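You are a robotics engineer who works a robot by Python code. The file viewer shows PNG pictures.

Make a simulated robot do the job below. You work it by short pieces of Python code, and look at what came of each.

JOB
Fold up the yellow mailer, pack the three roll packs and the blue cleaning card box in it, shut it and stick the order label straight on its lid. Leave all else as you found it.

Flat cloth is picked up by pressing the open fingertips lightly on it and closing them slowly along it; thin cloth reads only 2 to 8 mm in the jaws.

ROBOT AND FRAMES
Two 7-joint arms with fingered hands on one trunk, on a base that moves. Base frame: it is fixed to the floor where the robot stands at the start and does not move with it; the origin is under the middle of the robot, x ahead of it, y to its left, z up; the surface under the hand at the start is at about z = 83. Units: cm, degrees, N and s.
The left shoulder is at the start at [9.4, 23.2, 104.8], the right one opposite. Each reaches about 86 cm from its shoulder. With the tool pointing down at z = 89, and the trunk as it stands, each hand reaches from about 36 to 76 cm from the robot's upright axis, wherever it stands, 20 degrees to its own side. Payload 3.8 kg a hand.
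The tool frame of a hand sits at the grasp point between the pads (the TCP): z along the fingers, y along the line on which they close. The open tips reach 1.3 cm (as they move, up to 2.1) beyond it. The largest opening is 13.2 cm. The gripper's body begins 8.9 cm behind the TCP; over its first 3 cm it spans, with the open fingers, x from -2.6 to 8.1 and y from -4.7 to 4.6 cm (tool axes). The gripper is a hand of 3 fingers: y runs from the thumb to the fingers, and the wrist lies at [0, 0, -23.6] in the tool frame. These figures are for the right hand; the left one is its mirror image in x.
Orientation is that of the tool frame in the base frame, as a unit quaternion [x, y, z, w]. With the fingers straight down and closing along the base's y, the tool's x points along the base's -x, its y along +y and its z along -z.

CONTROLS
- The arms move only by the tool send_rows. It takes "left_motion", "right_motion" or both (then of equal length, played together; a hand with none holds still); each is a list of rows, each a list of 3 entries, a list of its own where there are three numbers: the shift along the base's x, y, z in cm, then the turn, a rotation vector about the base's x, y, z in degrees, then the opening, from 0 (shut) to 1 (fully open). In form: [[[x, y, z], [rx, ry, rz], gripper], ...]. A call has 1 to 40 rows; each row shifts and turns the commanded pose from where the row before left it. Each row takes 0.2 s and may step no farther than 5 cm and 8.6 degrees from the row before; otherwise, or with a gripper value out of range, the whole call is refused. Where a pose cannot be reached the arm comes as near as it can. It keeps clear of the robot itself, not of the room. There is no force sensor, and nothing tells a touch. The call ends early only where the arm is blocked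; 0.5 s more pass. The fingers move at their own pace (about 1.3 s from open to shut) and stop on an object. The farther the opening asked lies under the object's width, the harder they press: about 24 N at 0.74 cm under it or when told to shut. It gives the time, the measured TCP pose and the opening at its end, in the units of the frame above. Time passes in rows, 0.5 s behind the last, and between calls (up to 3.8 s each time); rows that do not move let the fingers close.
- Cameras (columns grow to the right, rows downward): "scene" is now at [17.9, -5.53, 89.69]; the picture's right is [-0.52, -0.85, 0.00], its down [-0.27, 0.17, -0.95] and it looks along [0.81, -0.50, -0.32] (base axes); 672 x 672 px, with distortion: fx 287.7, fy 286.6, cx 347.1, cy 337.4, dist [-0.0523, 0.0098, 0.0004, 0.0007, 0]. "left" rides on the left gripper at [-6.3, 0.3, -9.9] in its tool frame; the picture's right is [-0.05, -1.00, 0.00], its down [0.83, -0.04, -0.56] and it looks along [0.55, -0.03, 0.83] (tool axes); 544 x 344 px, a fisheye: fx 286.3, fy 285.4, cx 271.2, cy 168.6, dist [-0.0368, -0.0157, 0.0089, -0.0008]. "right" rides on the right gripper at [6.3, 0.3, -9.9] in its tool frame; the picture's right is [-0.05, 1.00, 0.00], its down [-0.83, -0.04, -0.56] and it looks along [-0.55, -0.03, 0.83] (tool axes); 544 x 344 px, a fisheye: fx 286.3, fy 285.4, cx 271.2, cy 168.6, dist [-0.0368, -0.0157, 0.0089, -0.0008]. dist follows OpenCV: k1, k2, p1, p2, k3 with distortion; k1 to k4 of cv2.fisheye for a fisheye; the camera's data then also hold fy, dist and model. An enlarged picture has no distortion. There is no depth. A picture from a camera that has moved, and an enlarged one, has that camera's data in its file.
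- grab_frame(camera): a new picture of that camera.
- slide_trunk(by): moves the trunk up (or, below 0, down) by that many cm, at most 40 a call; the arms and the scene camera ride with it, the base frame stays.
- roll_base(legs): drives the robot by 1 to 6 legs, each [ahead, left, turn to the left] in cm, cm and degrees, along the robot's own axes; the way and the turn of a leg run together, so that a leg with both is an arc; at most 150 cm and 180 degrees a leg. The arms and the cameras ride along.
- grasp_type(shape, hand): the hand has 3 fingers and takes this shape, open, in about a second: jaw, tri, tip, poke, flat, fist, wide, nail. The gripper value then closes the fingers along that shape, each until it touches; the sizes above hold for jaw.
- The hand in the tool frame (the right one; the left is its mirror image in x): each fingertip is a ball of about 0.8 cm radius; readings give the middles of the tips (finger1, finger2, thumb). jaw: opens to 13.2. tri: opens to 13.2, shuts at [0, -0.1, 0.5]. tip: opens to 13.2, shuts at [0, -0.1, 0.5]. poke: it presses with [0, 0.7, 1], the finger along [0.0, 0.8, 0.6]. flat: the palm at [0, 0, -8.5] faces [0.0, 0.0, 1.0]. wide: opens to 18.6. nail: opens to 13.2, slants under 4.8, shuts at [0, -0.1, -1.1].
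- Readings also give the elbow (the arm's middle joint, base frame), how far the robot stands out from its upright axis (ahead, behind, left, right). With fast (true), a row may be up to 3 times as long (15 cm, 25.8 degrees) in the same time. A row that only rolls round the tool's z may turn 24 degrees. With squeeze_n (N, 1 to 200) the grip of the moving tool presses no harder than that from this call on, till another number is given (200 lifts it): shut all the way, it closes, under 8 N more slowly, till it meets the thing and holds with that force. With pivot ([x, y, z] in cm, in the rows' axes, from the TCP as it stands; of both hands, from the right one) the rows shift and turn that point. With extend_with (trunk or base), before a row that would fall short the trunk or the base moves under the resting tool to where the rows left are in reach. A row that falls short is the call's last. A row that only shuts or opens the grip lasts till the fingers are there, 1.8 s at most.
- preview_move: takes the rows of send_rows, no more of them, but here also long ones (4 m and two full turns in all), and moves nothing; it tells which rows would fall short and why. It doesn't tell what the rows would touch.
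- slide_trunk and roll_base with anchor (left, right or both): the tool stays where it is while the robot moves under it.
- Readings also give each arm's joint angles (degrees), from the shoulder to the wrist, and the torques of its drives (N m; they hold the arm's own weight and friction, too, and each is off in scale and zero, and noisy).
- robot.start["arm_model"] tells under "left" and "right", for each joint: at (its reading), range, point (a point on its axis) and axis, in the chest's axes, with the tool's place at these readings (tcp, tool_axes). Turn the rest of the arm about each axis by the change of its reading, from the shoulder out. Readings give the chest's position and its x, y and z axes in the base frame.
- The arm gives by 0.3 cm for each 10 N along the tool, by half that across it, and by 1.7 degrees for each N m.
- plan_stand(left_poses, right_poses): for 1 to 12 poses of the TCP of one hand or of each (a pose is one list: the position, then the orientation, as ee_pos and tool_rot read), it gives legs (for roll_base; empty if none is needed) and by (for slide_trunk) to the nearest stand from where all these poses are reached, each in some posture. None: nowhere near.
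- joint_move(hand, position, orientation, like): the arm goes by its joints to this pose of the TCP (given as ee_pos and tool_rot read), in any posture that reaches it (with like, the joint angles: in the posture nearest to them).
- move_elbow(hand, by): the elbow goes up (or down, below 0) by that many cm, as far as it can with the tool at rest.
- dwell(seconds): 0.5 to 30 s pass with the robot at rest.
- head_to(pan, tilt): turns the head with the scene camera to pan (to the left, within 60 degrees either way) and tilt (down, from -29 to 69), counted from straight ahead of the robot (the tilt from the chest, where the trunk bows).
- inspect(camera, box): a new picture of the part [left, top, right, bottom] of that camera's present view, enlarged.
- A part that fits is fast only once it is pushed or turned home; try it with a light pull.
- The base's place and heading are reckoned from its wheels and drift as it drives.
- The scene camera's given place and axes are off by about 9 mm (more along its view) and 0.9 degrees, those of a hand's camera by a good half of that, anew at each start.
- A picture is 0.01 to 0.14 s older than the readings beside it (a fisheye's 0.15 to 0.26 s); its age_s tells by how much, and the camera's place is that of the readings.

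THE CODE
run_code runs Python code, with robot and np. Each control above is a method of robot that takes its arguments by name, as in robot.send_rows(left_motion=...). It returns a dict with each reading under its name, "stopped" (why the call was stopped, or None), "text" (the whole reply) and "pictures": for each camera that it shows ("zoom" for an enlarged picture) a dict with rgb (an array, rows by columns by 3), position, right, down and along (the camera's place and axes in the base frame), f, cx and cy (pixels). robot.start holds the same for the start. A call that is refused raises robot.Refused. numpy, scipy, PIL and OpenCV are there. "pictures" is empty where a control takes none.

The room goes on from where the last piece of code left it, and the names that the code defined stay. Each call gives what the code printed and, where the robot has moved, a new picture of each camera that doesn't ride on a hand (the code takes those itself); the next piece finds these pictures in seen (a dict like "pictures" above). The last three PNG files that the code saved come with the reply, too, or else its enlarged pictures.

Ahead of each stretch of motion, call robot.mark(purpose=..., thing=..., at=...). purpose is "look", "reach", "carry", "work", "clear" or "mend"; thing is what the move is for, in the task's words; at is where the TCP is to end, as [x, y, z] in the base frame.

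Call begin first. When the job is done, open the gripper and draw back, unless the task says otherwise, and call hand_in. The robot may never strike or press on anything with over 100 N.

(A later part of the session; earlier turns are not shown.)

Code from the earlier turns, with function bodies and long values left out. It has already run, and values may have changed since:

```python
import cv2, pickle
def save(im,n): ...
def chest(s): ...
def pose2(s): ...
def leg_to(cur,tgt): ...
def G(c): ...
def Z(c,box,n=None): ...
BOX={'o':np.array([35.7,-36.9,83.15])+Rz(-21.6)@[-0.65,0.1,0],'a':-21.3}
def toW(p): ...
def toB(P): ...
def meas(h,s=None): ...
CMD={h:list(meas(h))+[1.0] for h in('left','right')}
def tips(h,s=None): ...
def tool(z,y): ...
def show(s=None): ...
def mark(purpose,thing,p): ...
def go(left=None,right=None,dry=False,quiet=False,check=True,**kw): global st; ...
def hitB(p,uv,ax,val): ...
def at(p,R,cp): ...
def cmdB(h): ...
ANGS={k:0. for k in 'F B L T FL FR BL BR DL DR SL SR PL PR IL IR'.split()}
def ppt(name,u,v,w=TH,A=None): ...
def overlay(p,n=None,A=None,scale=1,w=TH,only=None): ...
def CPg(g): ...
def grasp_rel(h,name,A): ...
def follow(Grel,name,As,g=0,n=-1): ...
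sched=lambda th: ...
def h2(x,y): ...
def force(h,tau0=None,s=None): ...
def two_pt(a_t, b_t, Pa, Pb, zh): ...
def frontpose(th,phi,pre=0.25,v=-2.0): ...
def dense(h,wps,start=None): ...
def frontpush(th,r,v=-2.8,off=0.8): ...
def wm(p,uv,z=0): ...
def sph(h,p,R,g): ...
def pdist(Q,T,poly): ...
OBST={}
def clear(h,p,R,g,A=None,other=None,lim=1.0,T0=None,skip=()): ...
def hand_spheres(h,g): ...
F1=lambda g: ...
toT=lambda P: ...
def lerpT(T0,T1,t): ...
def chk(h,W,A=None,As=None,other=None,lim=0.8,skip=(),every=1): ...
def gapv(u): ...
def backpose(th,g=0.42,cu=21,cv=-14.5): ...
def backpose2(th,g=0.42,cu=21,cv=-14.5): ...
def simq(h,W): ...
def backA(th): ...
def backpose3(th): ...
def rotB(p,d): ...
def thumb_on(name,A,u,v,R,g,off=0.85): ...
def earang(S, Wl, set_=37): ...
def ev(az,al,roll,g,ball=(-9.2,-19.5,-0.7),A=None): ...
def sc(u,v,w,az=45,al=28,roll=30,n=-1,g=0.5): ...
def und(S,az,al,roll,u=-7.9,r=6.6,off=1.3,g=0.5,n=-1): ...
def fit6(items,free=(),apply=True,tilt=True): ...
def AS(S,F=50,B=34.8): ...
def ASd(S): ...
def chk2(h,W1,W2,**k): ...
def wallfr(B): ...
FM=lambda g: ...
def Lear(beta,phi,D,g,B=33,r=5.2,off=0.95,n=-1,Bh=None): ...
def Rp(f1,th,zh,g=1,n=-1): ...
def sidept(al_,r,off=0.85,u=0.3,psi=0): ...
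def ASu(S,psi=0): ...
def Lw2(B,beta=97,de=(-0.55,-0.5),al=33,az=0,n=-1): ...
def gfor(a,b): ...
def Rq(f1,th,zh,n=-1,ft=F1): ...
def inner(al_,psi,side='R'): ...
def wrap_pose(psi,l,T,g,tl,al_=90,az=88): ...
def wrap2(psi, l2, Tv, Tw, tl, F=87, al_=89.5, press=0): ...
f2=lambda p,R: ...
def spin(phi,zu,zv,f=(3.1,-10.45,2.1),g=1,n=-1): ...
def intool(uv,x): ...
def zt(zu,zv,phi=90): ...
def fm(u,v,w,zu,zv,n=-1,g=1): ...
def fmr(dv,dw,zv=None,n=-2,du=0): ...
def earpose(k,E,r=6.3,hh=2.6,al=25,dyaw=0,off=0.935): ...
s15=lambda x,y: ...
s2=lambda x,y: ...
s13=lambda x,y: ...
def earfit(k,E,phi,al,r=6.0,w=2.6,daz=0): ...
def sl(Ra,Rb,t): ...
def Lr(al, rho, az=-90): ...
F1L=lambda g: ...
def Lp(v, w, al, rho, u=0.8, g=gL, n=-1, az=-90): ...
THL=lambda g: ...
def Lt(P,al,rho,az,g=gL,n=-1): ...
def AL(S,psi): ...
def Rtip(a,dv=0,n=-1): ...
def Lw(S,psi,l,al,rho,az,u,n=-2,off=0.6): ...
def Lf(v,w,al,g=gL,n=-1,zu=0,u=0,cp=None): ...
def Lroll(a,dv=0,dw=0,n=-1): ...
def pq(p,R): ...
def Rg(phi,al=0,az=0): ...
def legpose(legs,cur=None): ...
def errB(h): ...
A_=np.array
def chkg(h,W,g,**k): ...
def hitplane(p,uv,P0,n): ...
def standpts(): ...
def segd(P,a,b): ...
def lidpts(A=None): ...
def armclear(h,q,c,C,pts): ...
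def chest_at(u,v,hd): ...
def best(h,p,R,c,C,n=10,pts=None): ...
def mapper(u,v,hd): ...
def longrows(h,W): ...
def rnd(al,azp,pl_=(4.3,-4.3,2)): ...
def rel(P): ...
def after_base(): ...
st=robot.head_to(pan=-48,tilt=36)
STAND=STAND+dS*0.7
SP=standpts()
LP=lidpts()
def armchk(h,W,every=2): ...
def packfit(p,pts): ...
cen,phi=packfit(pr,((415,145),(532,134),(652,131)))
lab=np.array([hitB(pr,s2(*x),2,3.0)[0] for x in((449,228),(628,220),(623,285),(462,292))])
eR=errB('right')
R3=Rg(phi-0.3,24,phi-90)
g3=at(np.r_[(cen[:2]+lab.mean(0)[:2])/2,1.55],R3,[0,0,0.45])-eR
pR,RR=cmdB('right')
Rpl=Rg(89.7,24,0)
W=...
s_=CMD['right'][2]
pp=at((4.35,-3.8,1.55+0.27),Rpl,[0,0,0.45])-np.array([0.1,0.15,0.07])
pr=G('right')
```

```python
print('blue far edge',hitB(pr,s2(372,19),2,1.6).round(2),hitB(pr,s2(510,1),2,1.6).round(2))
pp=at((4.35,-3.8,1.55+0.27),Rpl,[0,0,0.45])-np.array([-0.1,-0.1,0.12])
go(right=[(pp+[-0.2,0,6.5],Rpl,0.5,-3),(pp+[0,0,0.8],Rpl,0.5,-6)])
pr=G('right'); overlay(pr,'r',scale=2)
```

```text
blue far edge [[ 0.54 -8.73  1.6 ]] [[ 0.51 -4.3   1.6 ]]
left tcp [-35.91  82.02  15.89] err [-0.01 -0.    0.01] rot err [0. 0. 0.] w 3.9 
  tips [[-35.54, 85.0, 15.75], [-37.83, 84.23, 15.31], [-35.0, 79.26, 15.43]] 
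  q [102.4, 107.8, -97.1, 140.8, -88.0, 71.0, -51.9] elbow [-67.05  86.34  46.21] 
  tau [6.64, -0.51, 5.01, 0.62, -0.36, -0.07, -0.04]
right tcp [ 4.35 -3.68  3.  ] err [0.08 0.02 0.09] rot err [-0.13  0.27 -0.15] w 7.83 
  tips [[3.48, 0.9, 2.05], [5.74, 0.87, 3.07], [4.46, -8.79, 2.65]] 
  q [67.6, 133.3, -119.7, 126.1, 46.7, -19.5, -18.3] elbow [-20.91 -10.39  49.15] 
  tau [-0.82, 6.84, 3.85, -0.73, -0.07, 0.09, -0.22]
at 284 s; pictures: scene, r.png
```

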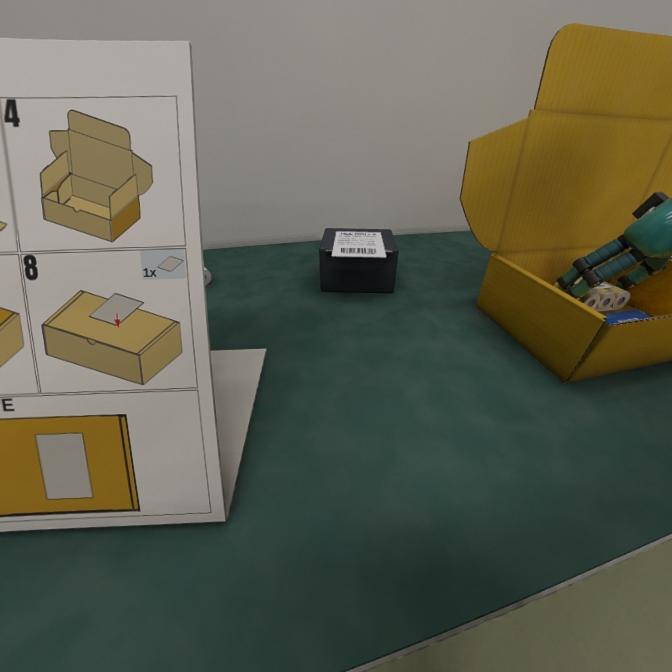

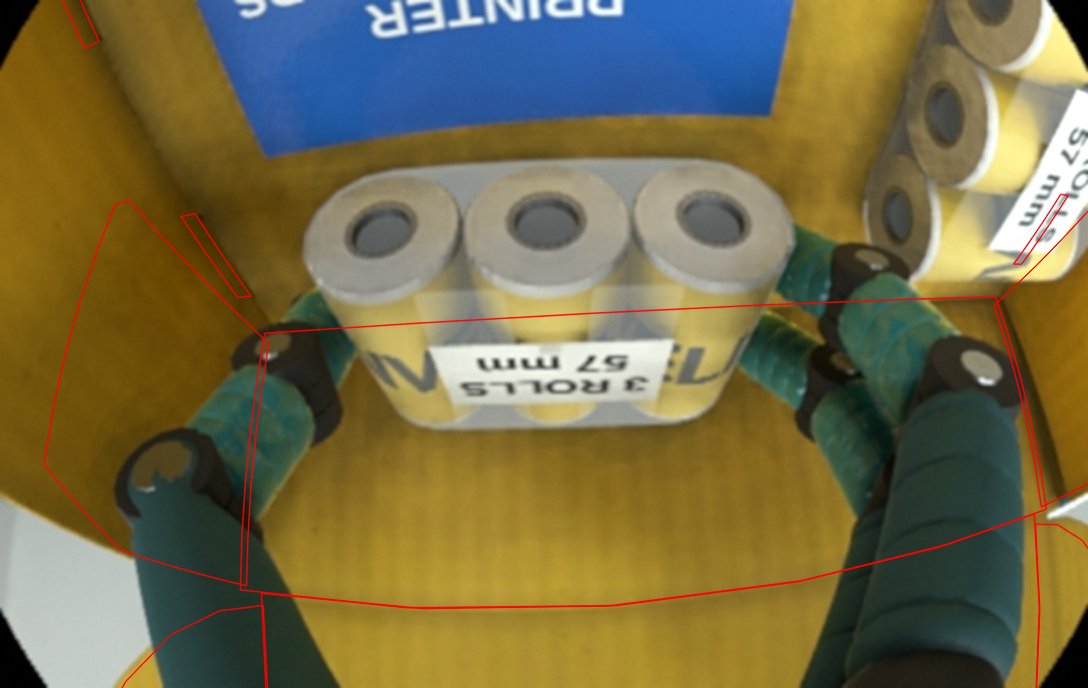

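```python
go(right=[(pp+[0,0,-0.02],Rpl,0.5,-2),(None,None,0.77,-1)],quiet=True)
pr=G('right'); save(cv2.resize(pr['rgb'],None,fx=2,fy=2,interpolation=cv2.INTER_CUBIC),'r')
pR,RR=cmdB('right'); OBST.pop('pack2',None)
def toP2(al):
    R2=Rg(114.4,al,24.4); g2=at((25.9,59.1,1.6),R2,[0,0,0.45])
    return [(pR+[0,0,3],None,0.77,-3),(pR+[-0.5,0.3,9.3],Rg(90,21,0),0.77,-3),((2.5,5,13),Rg(90,6,0),0.77,-3),((2.5,18,13.5),Rg(92),0.77,-4),((7,31,14),Rg(98,4,10),0.77,-4),((18,42,13),Rg(108,al*0.6,20),0.77,-4),((23.5,53,9.5),R2,0.77,-3),(g2+[-1.3,-0.8,4.2],R2,0.77,-2),(g2,R2,0.77,-3)],R2,g2
c,C=chest(st)
for al in(22,27,32):
    W,R2,g2=toP2(al); o=simq('right',W)
    print(al,'stand',np.min([armclear('right',q,c,C,SP) for q,_,_ in o[10:]],0).round(1),'lid',np.min([armclear('right',q,c,C,LP) for q,_,_ in o[8:]],0).round(1),o[-1][0].round(0),o[-1][1].round(0))
    go(right=W,dry=True)
```

```text
22 stand [3.9 9.1] lid [3.5 3.6] [ 77.  29. -59.  45.  58. -67. -49.] [ 1. 31. 28.]
29 rows; every row is in reach
27 stand [4.5 9.1] lid [3.4 3.6] [ 74.  32. -60.  54.  52. -65. -42.] [ 2. 29. 27.]
29 rows; every row is in reach
32 stand [4.4 7.7] lid [3.3 3.6] [ 71.  34. -61.  60.  46. -64. -36.] [ 2. 27. 26.]
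29 rows; every row is in reach
at 286 s; pictures: scene, r.png
```

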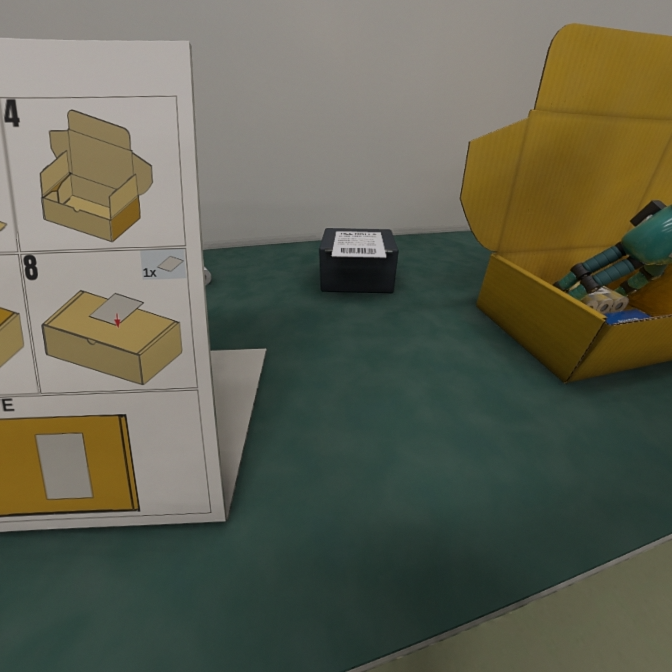

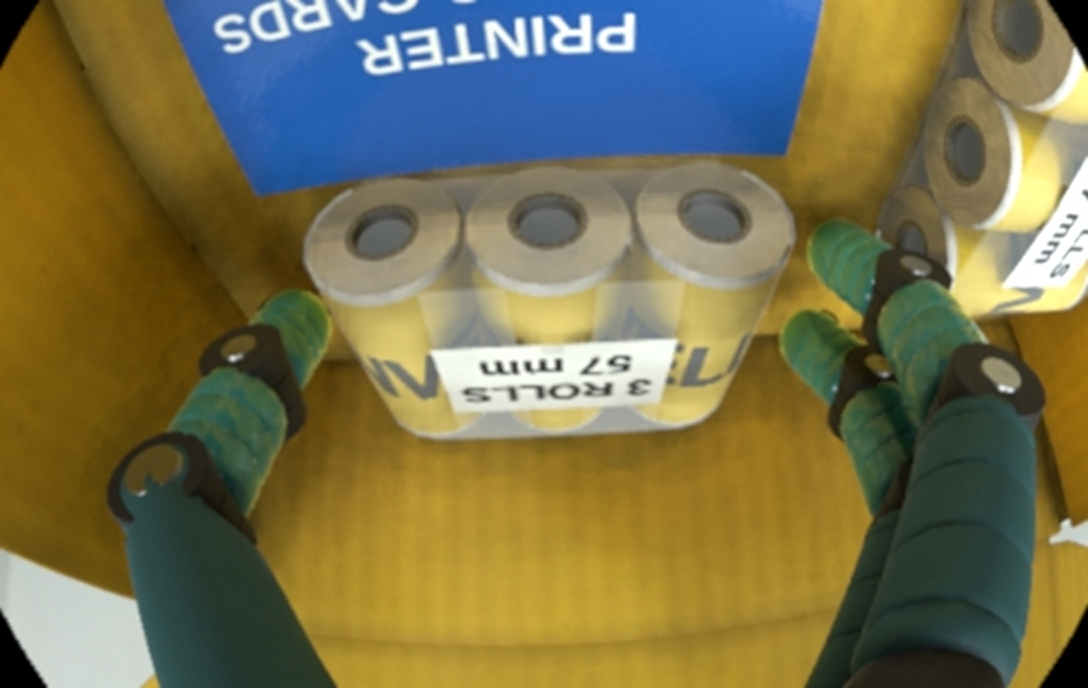

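```python
W,R2,g2=toP2(25)
mark('reach','third roll pack',g2)
go(right=W[:6],quiet=True)
c,C=chest(st); o=simq('right',W[6:]); mS=np.min([armclear('right',q,c,C,SP) for q,_,_ in o],0); print(st['right_joint angles'],toB(st['right_elbow']),mS)
if mS[0]>3:
    go(right=W[6:8])
    q=np.array(st['right_joint angles']); print(np.round(armclear('right',q,c,C,SP),1),np.round(armclear('right',q,c,C,LP),1))
pr=G('right'); save(cv2.resize(pr['rgb'],None,fx=2,fy=2,interpolation=cv2.INTER_CUBIC),'r')
```

```text
[70.3, 65.0, -54.0, 97.3, 73.4, -87.4, -29.1] [ 3.48 11.36 33.88] [4.42 9.93]
left tcp [-35.9   81.98  15.92] err [-0.   -0.04  0.04] rot err [0.1  0.04 0.12] w 3.9 
  tips [[-35.54, 84.96, 15.78], [-37.83, 84.19, 15.34], [-34.98, 79.22, 15.45]] 
  q [102.5, 107.8, -97.1, 140.9, -88.0, 71.0, -51.9] elbow [-67.05  86.34  46.21] 
  tau [6.06, -0.42, 4.87, 0.3, -0.37, -0.17, -0.05]
right tcp [24.47 58.06  6.08] err [ 0.04 -0.16 -0.13] rot err [-0.04  0.15 -0.11] w 10.26 
  tips [[21.24, 63.11, 5.13], [23.2, 63.95, 6.17], [27.09, 52.71, 5.71]] 
  q [77.3, 36.7, -61.9, 60.5, 58.2, -71.0, -40.4] elbow [ 2.87 27.09 29.41] 
  tau [16.07, 5.11, 5.04, 0.96, -0.35, 0.36, -0.17]
[ 5.4 10.2] [ 8.2 31.3]
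at 293 s; pictures: scene, r.png
```

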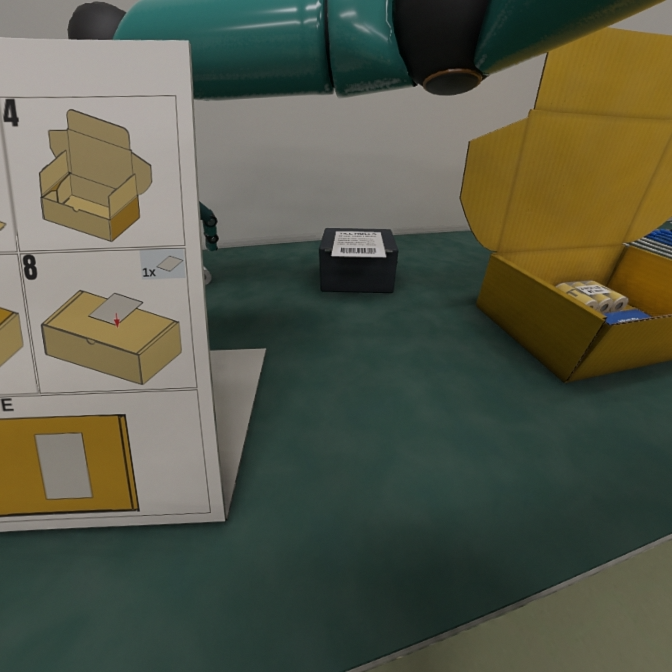

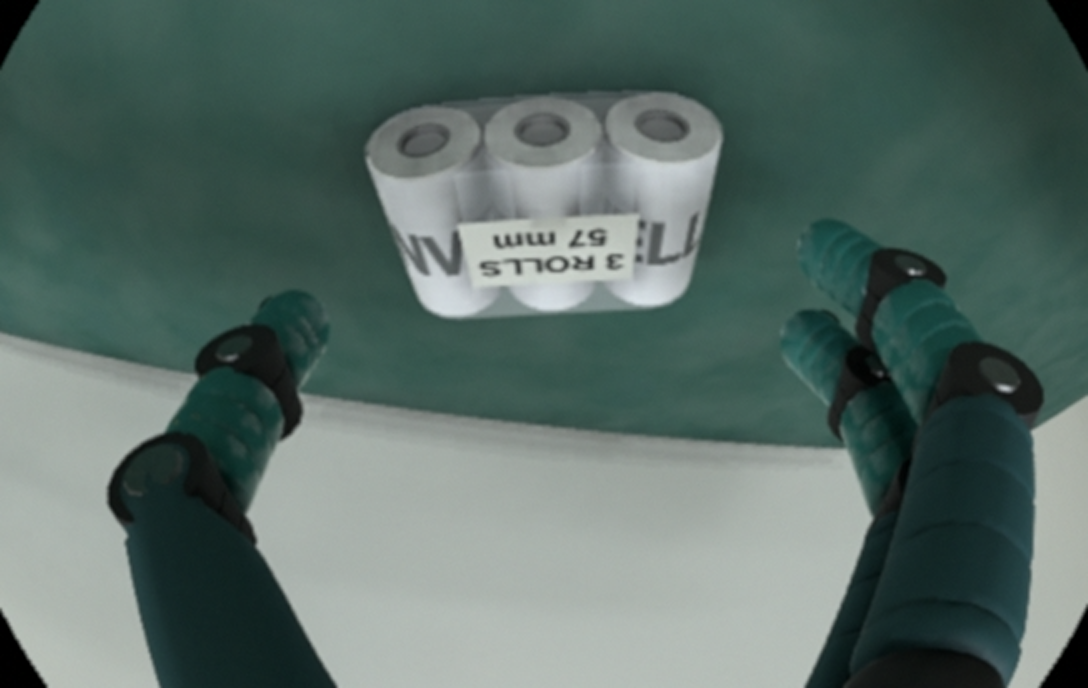

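```python
cen,phi=packfit(pr,((424,141),(541,129),(662,125)))
lab=np.array([hitB(pr,s2(*x),2,3.0)[0] for x in((458,224),(638,214),(633,278),(471,288))]); print(lab.mean(0))
eR=errB('right'); print(eR)
R2=Rg(phi,25,phi-90); g2=at(np.r_[(cen[:2]+lab.mean(0)[:2])/2,1.62],R2,[0,0,0.45])-eR
assert np.linalg.norm(g2[:2]-np.array([25.7,59]))<1
go(right=[(g2+[-0.5,-0.25,2.2],R2,0.77,-2),(g2,R2,0.77,-4)],quiet=True); print(np.round(toB(tips('right')),2))
if abs(toB(meas('right')[0])[2]-(g2+eR)[2])<0.35: go(right=[(None,None,0.5,-1)])
pr=G('right'); save(cv2.resize(pr['rgb'],None,fx=2,fy=2,interpolation=cv2.INTER_CUBIC),'r')
```

```text
[[24.8, 55.0, 1.5], [23.55, 57.57, 1.5], [22.33, 60.22, 1.5]] [2.86 2.92] 115.28753338545182 [26.14 58.82  1.5 ]
[26.17 58.8   3.  ]
[ 0.32 -0.09 -0.01]
[[22.32 63.8   1.19]
 [24.26 64.67  2.23]
 [28.32 53.49  1.74]]
left tcp [-35.91  82.03  15.87] err [-0.01  0.   -0.01] rot err [0. 0. 0.] w 3.9 
  tips [[-35.55, 85.01, 15.73], [-37.83, 84.24, 15.29], [-35.0, 79.27, 15.41]] 
  q [102.5, 107.8, -97.1, 140.9, -88.0, 71.0, -51.9] elbow [-67.05  86.34  46.21] 
  tau [6.46, -0.24, 5.06, 0.63, -0.29, -0.09, -0.05]
right tcp [25.59 58.84  2.13] err [-0.08  0.02  0.09] rot err [-0.03  0.18 -0.05] w 7.91 
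  tips [[22.81, 62.75, 1.19], [24.9, 63.59, 2.15], [27.83, 54.28, 1.72]] 
  q [75.7, 31.7, -62.3, 50.6, 57.4, -65.1, -45.3] elbow [ 1.53 29.23 27.18] 
  tau [16.36, 5.67, 4.11, 0.95, -0.32, 0.22, -0.13]
at 295 s; pictures: scene, r.png
```

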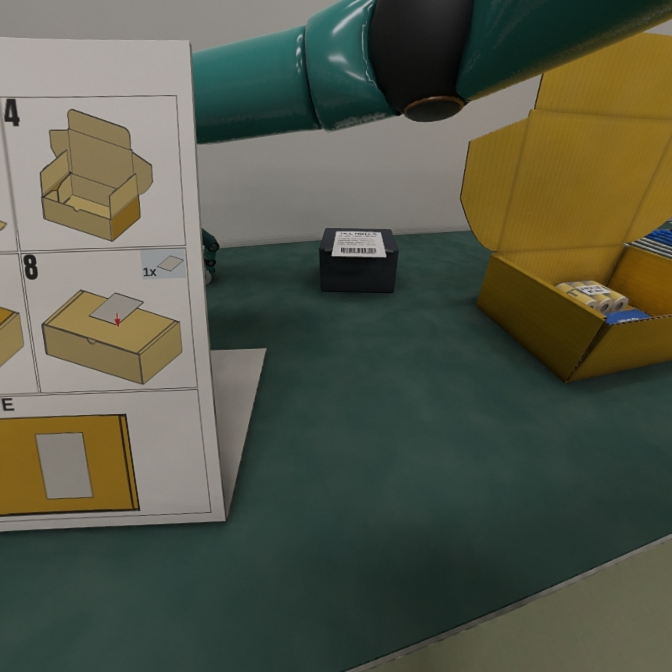

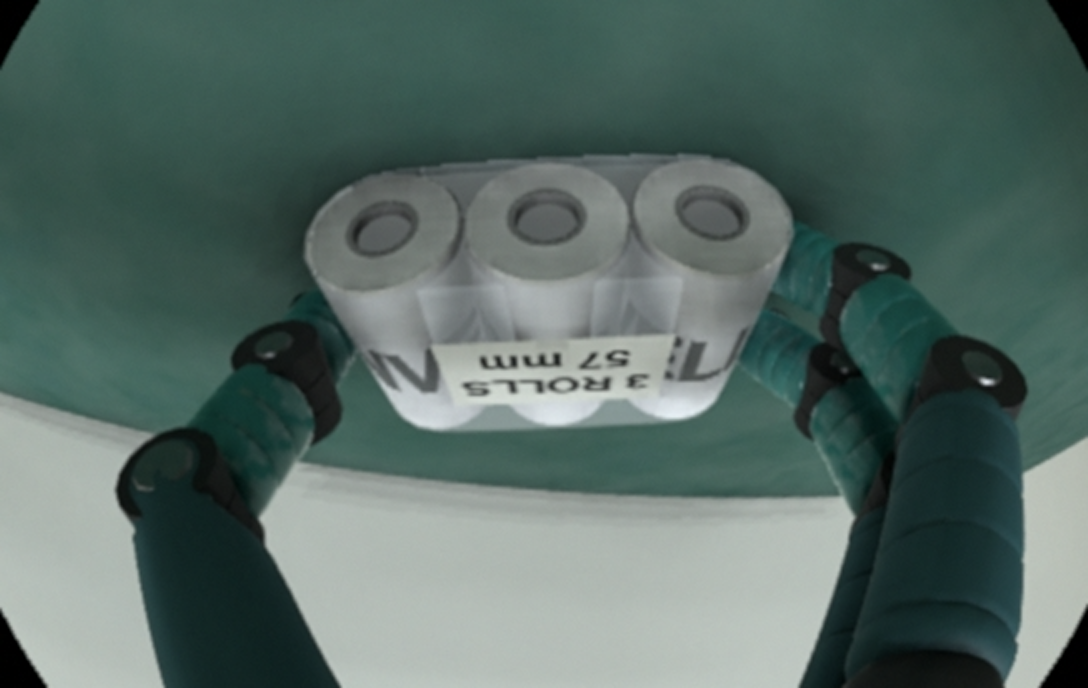

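```python
def LA(th,dl,dr=None,T=0): return dict(L=180-ANGS['B']-th,DL=dl,DR=dl if dr is None else dr,T=T)
def flap(h,th,dl,al=20,mis=0,x=11.6,d=5.0,spin=0):
    s=1 if h=='left' else -1; k='DL' if s>0 else 'DR'; A=LA(th,dl)
    f=lambda x_,d_,w_:ppt(k,16.5+x_,s*(12.05+d_),w_,A)
    c=f(x,d,0.135); ex=f(x+1,d,0.135)-c; ed=f(x,d+1,0.135)-c; no=f(x,d,-0.865)-c   # no: outer face
    a=np.radians(al); z=-ex*np.cos(a)-ed*np.sin(a); m=np.radians(mis); z2=z*np.cos(m)+no*np.sin(m); n2=no*np.cos(m)-z*np.sin(m)
    R=tool(z2,n2*s); return at(c,R,[0,0,0.45]),R
for h in('left','right'):
    for th,dl,mis in((98,0,18),(95,45,8),(90,97,-5),(70,97,-8),(52,97,-10)):
        p,R=flap(h,th,dl,25,mis); print(h,th,dl,p.round(1),'wrist',(p-23.6*R[:,2]).round(0),clear(h,p,R,0.02,LA(th,dl),lim=1.5,skip=('DL','DR')))
def seqf(h,al,mis):
    return [flap(h,98,0,al,mis[0],x=17),flap(h,98,0,al,mis[0]),flap(h,95,45,al,mis[1]),flap(h,90,97,al,mis[2]),flap(h,70,97,al,mis[3]),flap(h,52,97,al,mis[4])]
for stn in((-47,0,0),(-50,0,0),(-53,0,0)):
    m=mapper(*stn)
    for al in(15,30):
        for mis in((0,0,0,0,0),(18,8,-5,-8,-10)):
            WL_=[m((-10,28,22),Rg(50,10,0))]+[m(*w) for w in seqf('left',al,mis)]; WR_=[m((-10,-28,22),Rg(130,10,0))]+[m(*w) for w in seqf('right',al,mis)]
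            t=robot.preview_move(left_motion=longrows('left',WL_),right_motion=longrows('right',WR_))['text']
            print(stn,al,mis[0],' | '.join(l[:110] for l in t.split('\n') if 'fingertips' not in l))
```

```text
left 98 0 [11.  17.2 20. ] wrist [ 7. 27. 41.] {}
left 95 45 [ 6.8 15.7 20.4] wrist [-1. 20. 42.] {}
left 90 97 [ 4.3 11.5 20.2] wrist [-6. 12. 41.] {}
left 70 97 [ 0.5 11.5 17.7] wrist [-16.  14.  34.] {}
left 52 97 [-2.  11.5 14.4] wrist [-23.  14.  25.] {}
right 98 0 [ 11.  -17.2  20. ] wrist [  7. -27.  41.] {}
right 95 45 [  6.8 -15.7  20.4] wrist [ -1. -20.  42.] {}
right 90 97 [  4.3 -11.5  20.2] wrist [ -6. -12.  41.] {}
right 70 97 [  0.5 -11.5  17.7] wrist [-16. -14.  34.] {}
right 52 97 [ -2.  -11.5  14.4] wrist [-23. -14.  25.] {}
(-47, 0, 0) 15 0 every row is in reach
(-47, 0, 0) 15 18 every row is in reach
(-47, 0, 0) 30 0 every row is in reach
(-47, 0, 0) 30 18 left hand would fall short: row 7 (row 7: joint 5 at its end (1 is at the shoulder); short by 1.9 cm and 8.0 d
(-50, 0, 0) 15 0 left hand would fall short: row 2, 3 (row 2: the arm is stretched; short by 1.2 cm and 2.0 degrees; another po | right hand would fall short: row 2, 3 (row 2: the arm is stretched; short by 1.3 cm and 3.0 degrees; another p
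(-50, 0, 0) 15 18 every row is in reach
(-50, 0, 0) 30 0 left hand would fall short: row 2, 3 (row 2: the arm is stretched; short by 0.8 cm and 2.0 degrees; another po | right hand would fall short: row 2, 3 (row 2: the arm is stretched; short by 0.9 cm and 2.0 degrees; another p
(-50, 0, 0) 30 18 left hand would fall short: row 7 (row 7: joint 5 at its end (1 is at the shoulder); short by 1.8 cm and 8.0 d
(-53, 0, 0) 15 0 left hand would fall short: row 2, 3, 4 (row 2: the arm is stretched; short by 3.5 cm and 8.0 degrees; another | right hand would fall short: row 2, 3, 4 (row 2: the arm is stretched; short by 3.8 cm and 9.0 degrees; anothe
(-53, 0, 0) 15 18 every row is in reach
(-53, 0, 0) 30 0 left hand would fall short: row 2, 3, 4 (row 2: the arm is stretched; short by 3.0 cm and 7.0 degrees; another | right hand would fall short: row 2, 3, 4 (row 2: the arm is stretched; short by 3.1 cm and 7.0 degrees; anothe
(-53, 0, 0) 30 18 left hand would fall short: row 7 (row 7: joint 5 at its end (1 is at the shoulder); short by 1.7 cm and 8.0 d
at 295 s; pictures: scene
```

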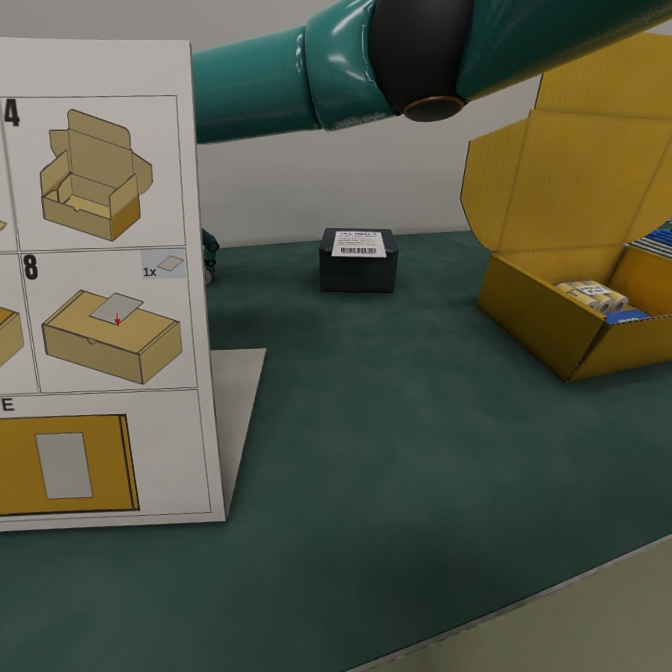

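```python
pR,RR=cmdB('right')
W=[(pR+[-0.6,-0.6,3],None,0.5,-2),((23.5,53,9.5),RR,0.5,-2),((18,42,13.5),Rg(110,15,22),0.5,-4),((9,33,14),Rg(116,8,25),0.5,-3),((2.5,28.5,14),Rg(120,6,30),0.5,-3)]
c,C=chest(st); o=simq('right',W); print(np.min([armclear('right',q,c,C,SP) for q,_,_ in o],0),np.min([armclear('right',q,c,C,LP) for q,_,_ in o],0),o[-1][0])
assert go(right=W,dry=True)
mark('carry','third roll pack',(-2.3,-4.3,3.6))
go(right=W,quiet=True)
P=toW((-48,0,0)); leg=leg_to(pose2(st),[P[0],P[1],BOX['a']]); print(leg)
st=robot.roll_base(legs=[leg]); print(st['stopped']); after_base()
st=robot.head_to(pan=0,tilt=33); after_base(); show()
print(toB(np.r_[pose2(st)[:2],83.15]),pose2(st)[2]-BOX['a'])
ps=G('scene'); overlay(ps,'s',scale=1.5)
```

```text
[5.02 9.6 ] [3.47 5.41] [ 55.23  94.33 -45.19 134.13  90.86 -81.42 -30.58]
14 rows; every row is in reach
[-16.235610119149996, -34.50300595512123, -33.11864510638413]
None
left tcp [-18.64  33.81  15.95] err [0. 0. 0.] rot err [0. 0. 0.] w 3.9 
  tips [[-16.79, 36.16, 15.8], [-19.14, 36.69, 15.37], [-19.3, 30.97, 15.48]] 
  q [102.5, 107.8, -97.1, 140.9, -88.0, 71.0, -51.9] elbow [-43.12  53.42  46.06] 
  tau [6.39, -0.06, 5.09, 0.61, -0.36, -0.09, -0.05]
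right tcp [-13.79 -31.75  14.08] err [0. 0. 0.] rot err [0. 0. 0.] w 7.88 
  tips [[-14.79, -27.01, 13.47], [-12.36, -27.19, 13.64], [-13.83, -36.85, 13.67]] 
  q [57.0, 94.2, -46.9, 134.0, 91.2, -81.4, -30.4] elbow [-34.63 -54.98  40.01] 
  tau [7.51, 7.82, 5.1, -0.74, -0.13, 0.07, -0.12]
[-48.03  -1.06   0.  ] 1.8186451063841282
at 305 s; pictures: scene, s.png
```

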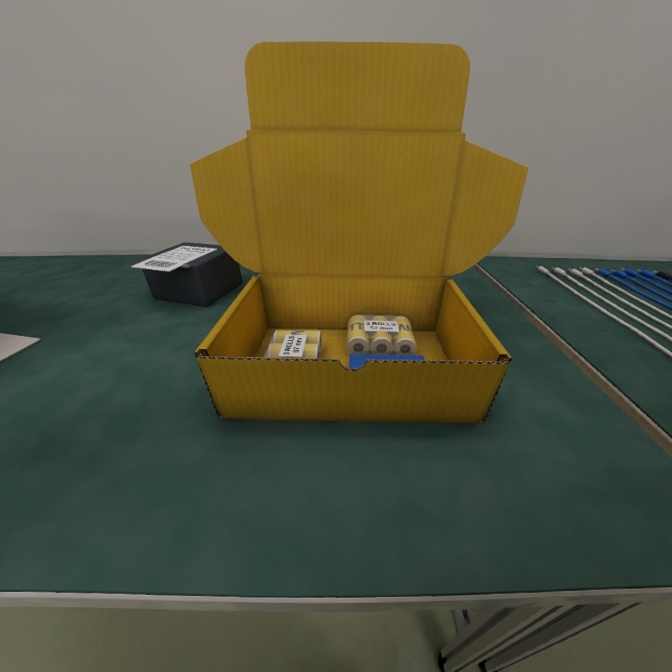

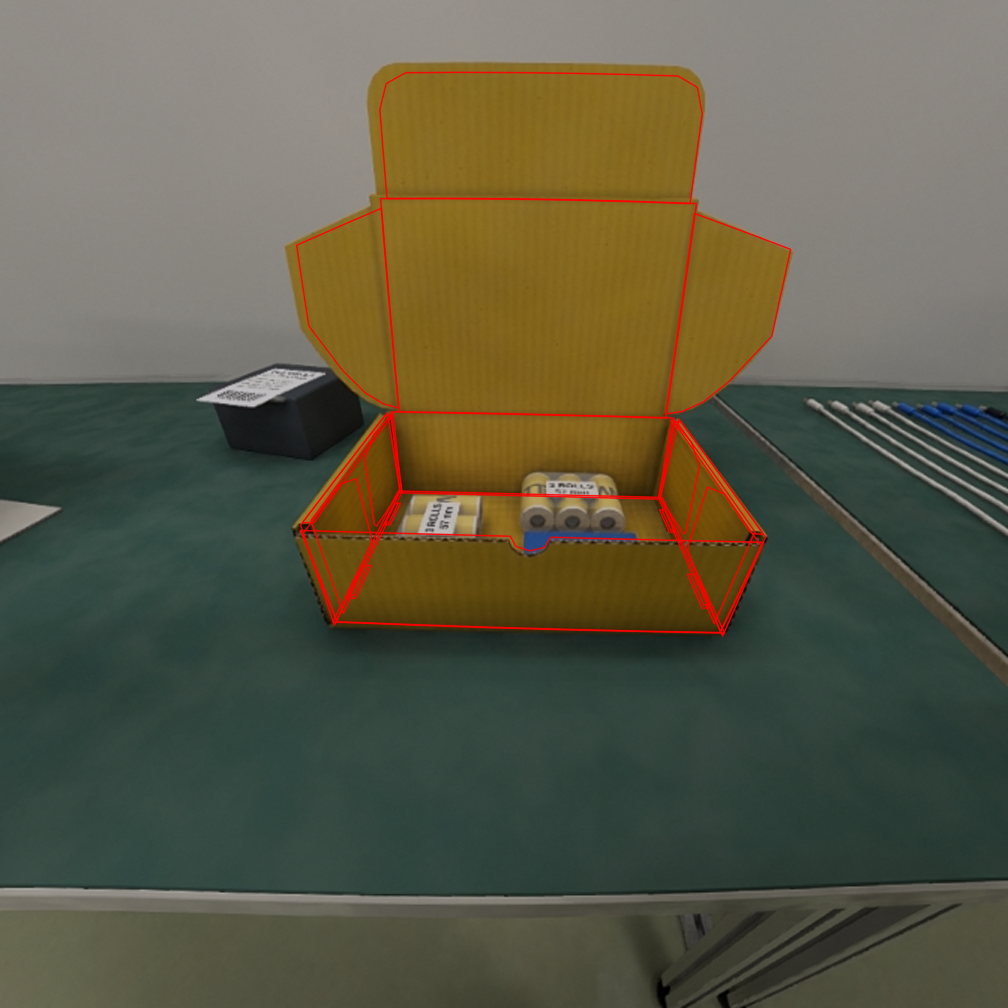

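```python
zl=Z('scene',[185,260,355,430],'z1'); zr=Z('scene',[350,260,520,430],'z2'); zt_=Z('scene',[180,30,540,290],'z3')
```

```text
at 305 s; pictures: z1.png, z2.png, z3.png
```

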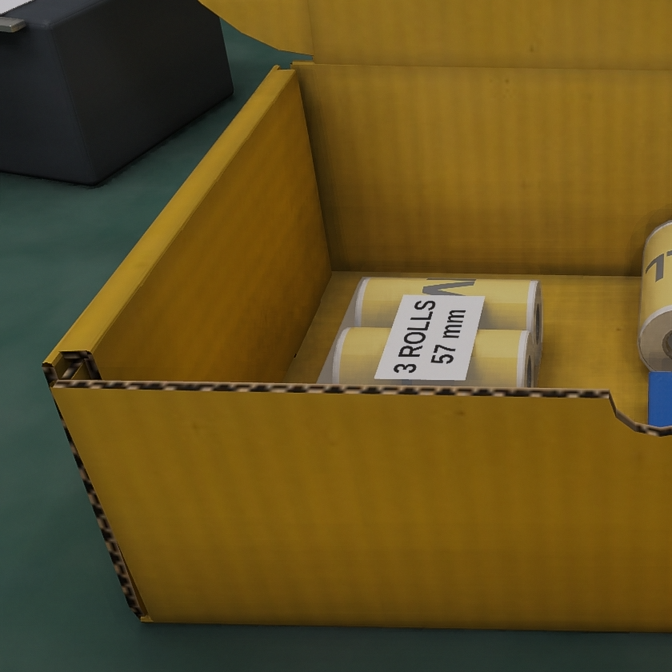

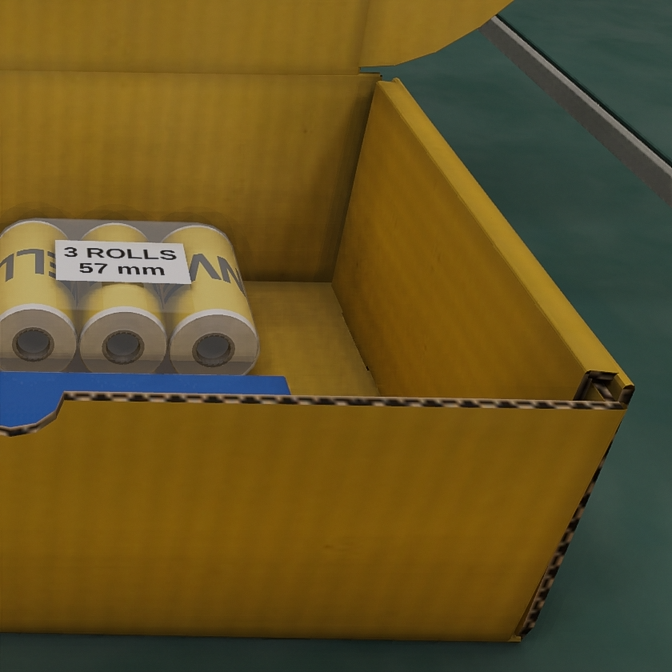

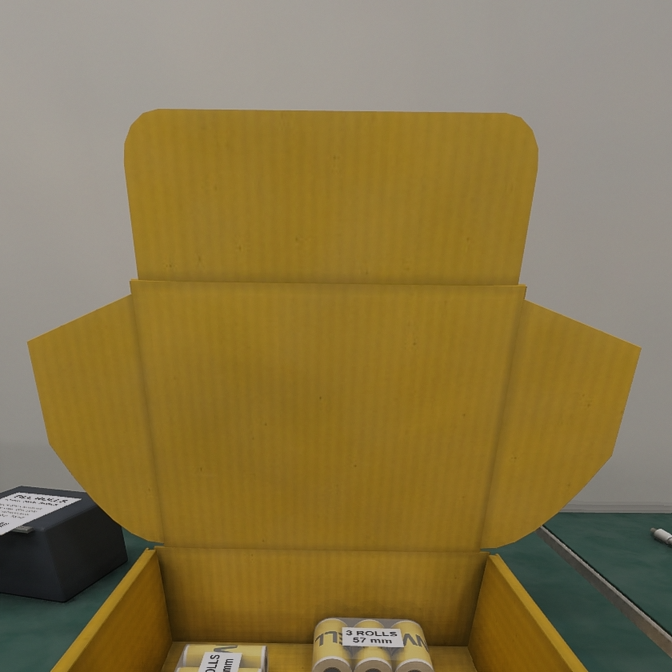

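```python
keepO={k:(toB(c_),a_-BOX['a'],hs) for k,(c_,a_,hs) in OBST.items()}; keepS=toB(STAND)
items=[(zl,A_([139,621.]),'base',-8.55,13.05,0.03),(zr,A_([521,641.]),'base',-8.55,-13.05,0.03),(zl,A_([41,364.]),'SL',-8.57,21.25,0),(zr,A_([635,388.]),'SR',-8.57,-21.25,0),
(zl,A_([276,67.]),'SL',8.57,21.25,0),(zr,A_([400,81.]),'SR',8.57,-21.25,0),(zl,A_([51,387.]),'F',-16.5,12.85,0),(zr,A_([627,409.]),'F',-16.5,-12.85,0),(zl,A_([292,65.]),'B',16.5,12.85),(zr,A_([381,75.]),'B',16.5,-12.85),
(zl,A_([333,271.]),'base',8.2,12.12),(zr,A_([331,281.]),'base',8.2,-12.12),(zt_,A_([130,281.]),'L',33.05,12.12),(zt_,A_([526,287.]),'L',33.05,-12.12),(zt_,A_([27,342.]),'DL',29.9,19.2),(zt_,A_([641,348.]),'DR',29.9,-19.2),(zt_,A_([48,441.]),'DL',23.8,19.2),(zt_,A_([613,455.]),'DR',23.8,-19.2),(zt_,A_([159,109.]),'T',40.7,9.6),(zt_,A_([504,113.]),'T',40.7,-9.6)]
fit6(items,free=['F','B','L','T','DL','DR'],tilt=False)
for k,(c_,a_,hs) in keepO.items(): OBST[k]=(toW(c_),a_+BOX['a'],hs)
STAND=toW(keepS); SP=standpts(); LP=lidpts()
print('blue',hitB(zr,A_([286,377.]),2,1.6).round(2),hitB(zl,A_([649,371.]),2,1.6).round(2),'pack3 face',hitB(zr,A_([121,347.]),2,1.77).round(2))
pR,RR=cmdB('right'); Rpl=Rg(90,25,0)
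pp=at((-2.15,-4.2,1.62+1.62),Rpl,[0,0,0.45])
W=[((-9,-20,14),sl(RR,Rpl,0.45),0.5,-4),((-3.5,-7,12.5),Rpl,0.5,-4),(pp+[-0.2,0,6],Rpl,0.5,-2),(pp+[0,0,0.9],Rpl,0.5,-4)]
s_=CMD['right'][2]; CMD['right'][2]=0.7; chkg('right',W+[(pp,Rpl,0,-2)],0.7,lim=1.5); CMD['right'][2]=s_
go(right=W+[(pp,Rpl,0.5,-2)],dry=True)
```

```text
d pose [-0.15  0.13  0.65] lift,roll,pitch [-0. -0.  0.] {'F': 85.9, 'B': 83.3, 'L': 1.0, 'T': -3.5, 'DL': 0.8, 'DR': 20.7} 
 res [0.14 0.14 0.08 0.08 0.11 0.12 0.06 0.03 0.09 0.03 0.11 0.22 0.05 0.05 0.18 0.13 0.07 0.08 0.12 0.23]
blue [[ 0.53 -8.8   1.6 ]] [[0.56 0.22 1.6 ]] pack3 face [[ 1.75 -3.71  1.77]]
right 10 [-2.5 -4.2  8.4] {'IR': ('thd', 1.49)}
right 11 [-2.4 -4.2  7.1] {'PR': ('thm', 1.47), 'IR': ('thd', 1.35)}
right 12 [-2.4 -4.2  5.8] {'PR': ('thm', 1.24), 'IR': ('thm', 1.11)}
right 13 [-2.3 -4.2  4.5] {'FR': ('thm', 1.39), 'PR': ('thm', 1.07), 'IR': ('thm', 0.96)}
right 14 [-2.3 -4.2  4.1] {'FR': ('thm', 1.32), 'PR': ('thm', 1.02), 'IR': ('thm', 0.88)}
right 15 [-2.3 -4.2  3.6] {'FR': ('thm', 1.28), 'PR': ('thm', 1.02), 'IR': ('thm', 0.88)}
16 rows; every row is in reach
at 305 s; pictures: scene
```

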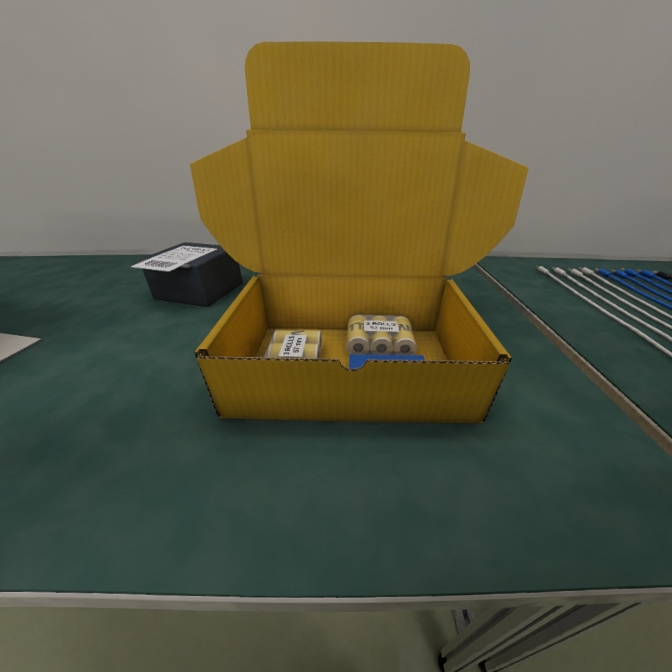

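```python
pp=at((-1.75,-4.2,1.72+1.6),Rpl,[0,0,0.45])
W=[((-9,-20,14),sl(RR,Rpl,0.45),0.5,-4),((-3.2,-7,12.5),Rpl,0.5,-4),(pp+[-0.2,0,6],Rpl,0.5,-2),(pp+[0,0,1.0],Rpl,0.5,-4)]
mark('carry','third roll pack',pp)
go(right=W)
pr=G('right'); overlay(pr,'r',scale=2)
```

```text
left tcp [-18.11  33.88  15.96] err [0.   0.   0.01] rot err [-0.11 -0.01 -0.01] w 3.9 
  tips [[-16.23, 36.22, 15.81], [-18.58, 36.78, 15.38], [-18.8, 31.06, 15.5]] 
  q [102.5, 107.9, -97.1, 140.9, -88.0, 71.0, -51.9] elbow [-42.37  53.77  46.06] 
  tau [6.45, 0.06, 4.96, 0.73, -0.34, -0.09, -0.01]
right tcp [-2.06 -4.35  4.88] err [-0.12 -0.15  0.15] rot err [ 0.09 -0.11 -0.05] w 7.87 
  tips [[-2.88, 0.21, 3.91], [-0.65, 0.24, 4.91], [-1.86, -9.45, 4.51]] 
  q [72.0, 36.3, -69.3, 111.7, 47.1, -91.0, -2.0] elbow [-15.56 -33.87  25.95] 
  tau [12.76, 3.82, 6.04, 1.67, -0.57, 0.13, -0.21]
at 308 s; pictures: scene, r.png
```

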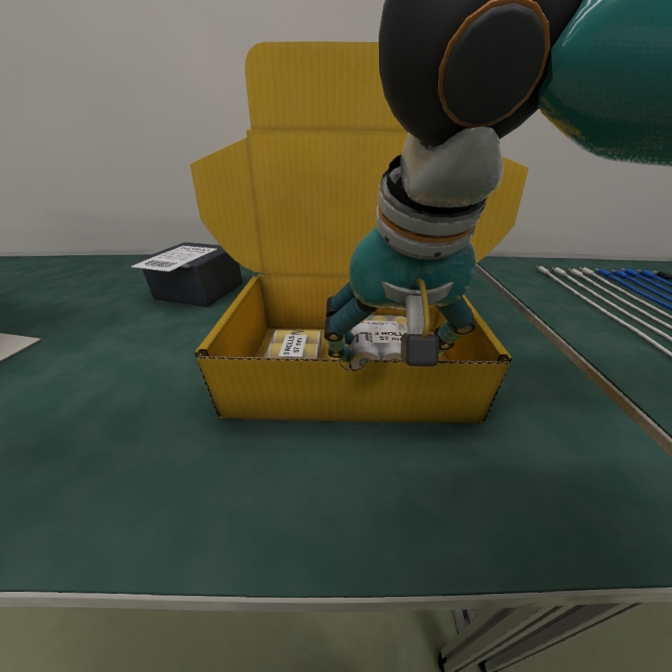

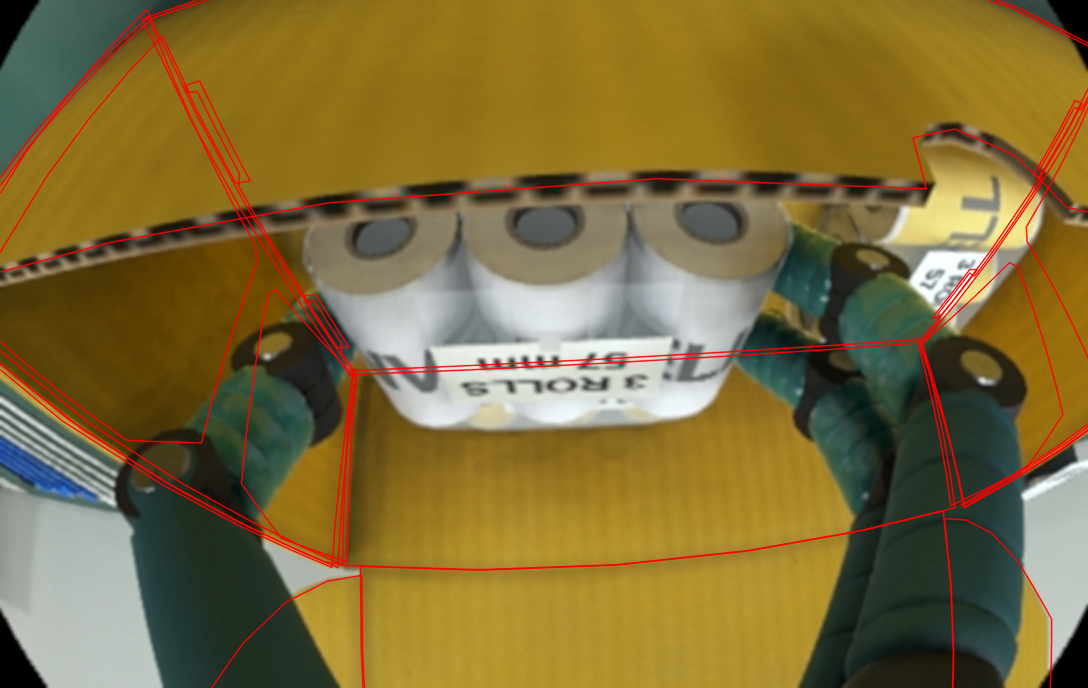

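```python
go(right=[(pp+[0.1,0.1,-0.18],Rpl,0.5,-3),(None,None,0.77,-1)],quiet=True)
print(toB(meas('right')[0]))
th0=180-ANGS['B']-ANGS['L']; d0={'left':ANGS['DL'],'right':ANGS['DR']}; print(th0,d0)
AL_,MIS=23,(12,4,-4,-7,-9)
def flap0(h,back):
    p,R=flap(h,th0,d0[h],AL_,MIS[0]); p2,R2=flap(h,th0,d0[h],AL_,0); return p-back*R2[:,2],R
pR,RR=cmdB('right'); pL,RL=cmdB('left'); gF=0.22
qR,QR=flap0('right',5.5); qL,QL=flap0('left',5.5)
WR=[(pR+[0,0,3],None,0.77,-2),(pR+[0,-0.5,8.5],None,0.77,-2),(pR+[0.5,-4,12],sl(RR,QR,0.12),gF,-1),((2,-16,22),sl(RR,QR,0.55),gF,-5),(qR+[-2.5,-0.3,1],QR,gF,-5),(qR,QR,gF,-2)]
WL=[(None,None,0.3,-4),(pL+[3,-2,2],sl(RL,QL,0.12),gF,-1),((-1,24,23.5),sl(RL,QL,0.6),gF,-5),(qL+[-2.5,0.3,1],QL,gF,-5),(qL,QL,gF,-2)]
print(qL,qR,len(dense('left',WL)),len(dense('right',WR)))
chk('right',WR[1:],lim=1.0); chk('left',WL,lim=1.0)
def foldW(h):
    dd=d0[h]; return [(*flap(h,th0-3,(dd+98)/2,AL_,MIS[1]),0,-1),(*flap(h,90,98,AL_,MIS[2]),0,-1),(*flap(h,70,98,AL_,MIS[3]),0,-1),(*flap(h,52,98,AL_,MIS[4]),0,-1)]
for h,Wh in(('left',WL),('right',WR)):
    Wall=Wh+[(*flap0(h,0),gF,-2)]+foldW(h); o=simq(h,Wall)
    for q,el,e in o[15::4]+o[-1:]: print(h,q.round(0),el.round(0),round(e,1))
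    print(clear(h,*flap0(h,0),gF,lim=1.2))
t=robot.preview_move(left_motion=longrows('left',[(w[0],w[1]) for w in WL[2:]+[flap0('left',0)]+foldW('left')]),right_motion=longrows('right',[(w[0],w[1]) for w in WR[3:]+[flap0('right',0)]+foldW('right')]))['text']; print(t[:500])
```

```text
[-1.85 -3.99  3.4 ]
95.67886835676192 {'left': 0.8166879565924672, 'right': 20.71333354932849}
[10.85 19.37 25.16] [  8.38 -18.86  25.41] 18 18
right 0 [-1.8 -4.3  7.8] {'IR': ('thd', 0.93)}
left [ 103.   64.  -82.   76.  -59.   75. -145.] [-21.  42.  46.] 0.0
left [  98.   58.  -84.   72.  -62.   69. -145.] [-19.  40.  43.] 0.0
left [105.  63. -92.  92. -72.  59. -99.] [-21.  42.  46.] 0.0
left [113.  61. -99. 102. -84.  57. -51.] [-21.  40.  49.] 0.0
left [ 118.   54. -102.  105.  -91.   61.   -8.] [-20.  36.  51.] 0.0
left [ 111.   57. -110.  134. -146.   69.   36.] [-19.  39.  48.] 0.0
left [ 134.   24. -146.  138. -163.   75.   87.] [-19.  19.  55.] 0.6
{}
right [  82.   64.  -48.   94.   94.  -87. -106.] [-20. -45.  38.] 0.0
right [  79.   58.  -51.   90.   88.  -82. -108.] [-19. -43.  35.] 0.0
right [ 80.  58. -54. 101.  80. -84. -67.] [-18. -43.  36.] 0.0
right [ 82.  54. -55. 106.  72. -90. -29.] [-17. -41.  36.] 0.0
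right [ 78.  55. -59. 124.  53. -90.  -0.] [-18. -42.  34.] 0.0
right [ 65.  54. -74. 140.   5. -93.  13.] [-20. -44.  27.] 0.0
right [ 65.  54. -74. 140.   5. -93.  13.] [-20. -44.  27.] 0.0
{}
left hand would fall short: row 8 (row 8: joint 5 at its end (1 is at the shoulder); short by 0.6 cm and 3.0 degrees; another posture of the arm reaches the last pose; with extend_with the robot looks for a place from which the rows are in reach)
left fingertips at the last pose, as now bent (base frame): [[44.8, -16.4, 98.0], [43.7, -16.1, 95.9], [41.6, -21.1, 97.9]]
right fingertips at the last pose, as now bent (base frame): [[35.1, -33.5, 97.2], [36.1, -34.3, 99.2], [30.7, -44.5, 96.4]]
at 310 s; pictures: scene
```

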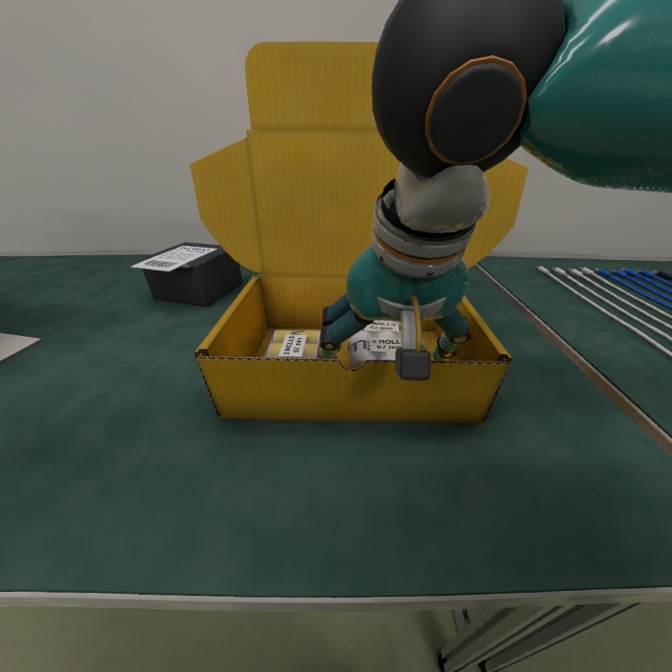

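```python
for AL_,dP in((15,5.4),(18,5.3)):
    def fl(h,th,dl,mis): return flap(h,th,dl,AL_,mis,x=11.4,d=dP)
    def flap0(h,back):
        p,R=fl(h,th0,d0[h],MIS[0]); p2,R2=fl(h,th0,d0[h],0); return p-back*R2[:,2],R
    def foldS(h,the=50): return [(th0-2,d0[h]+(98-d0[h])*t,MIS[0]+(MIS[2]-MIS[0])*t) for t in(1/3,2/3)]+[(90,98,MIS[2]),(76,98,-6),(63,98,-8),(the,98,MIS[4])]
    for h in('left','right'):
        print(AL_,h,[clear(h,*fl(h,*x),0.02,LA(x[0],x[1],T=-3),lim=1.2,skip=('DL','DR')) for x in [(th0,d0[h],MIS[0])]+foldS(h)])
    t=robot.preview_move(left_motion=longrows('left',[((-1,24,23.5),Rg(40)),flap0('left',5.5),flap0('left',0)]+[fl('left',*x) for x in foldS('left')]),right_motion=longrows('right',[((2,-16,22),Rg(120)),flap0('right',5.5),flap0('right',0)]+[fl('right',*x) for x in foldS('right')]))['text']; print(t[:200])
```

```text
15 left [{}, {}, {}, {'T': ('cam', 1.11)}, {}, {}, {}]
15 right [{}, {}, {}, {}, {}, {}, {}]
every row is in reach
left fingertips at the last pose, as now bent (base frame): [[44.6, -16.3, 97.1], [43.2, -16.0, 95.1], [41.3, -21.0, 97.1]]
right fingertips at the last pose, as now bent (base f
18 left [{}, {}, {}, {}, {}, {}, {}]
18 right [{}, {}, {}, {}, {}, {}, {}]
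left hand would fall short: row 9 (row 9: joint 5 at its end (1 is at the shoulder); short by 0.4 cm and 2.0 degrees; another posture of the arm reaches the last pose; with extend_with the robot looks
at 310 s; pictures: scene
```

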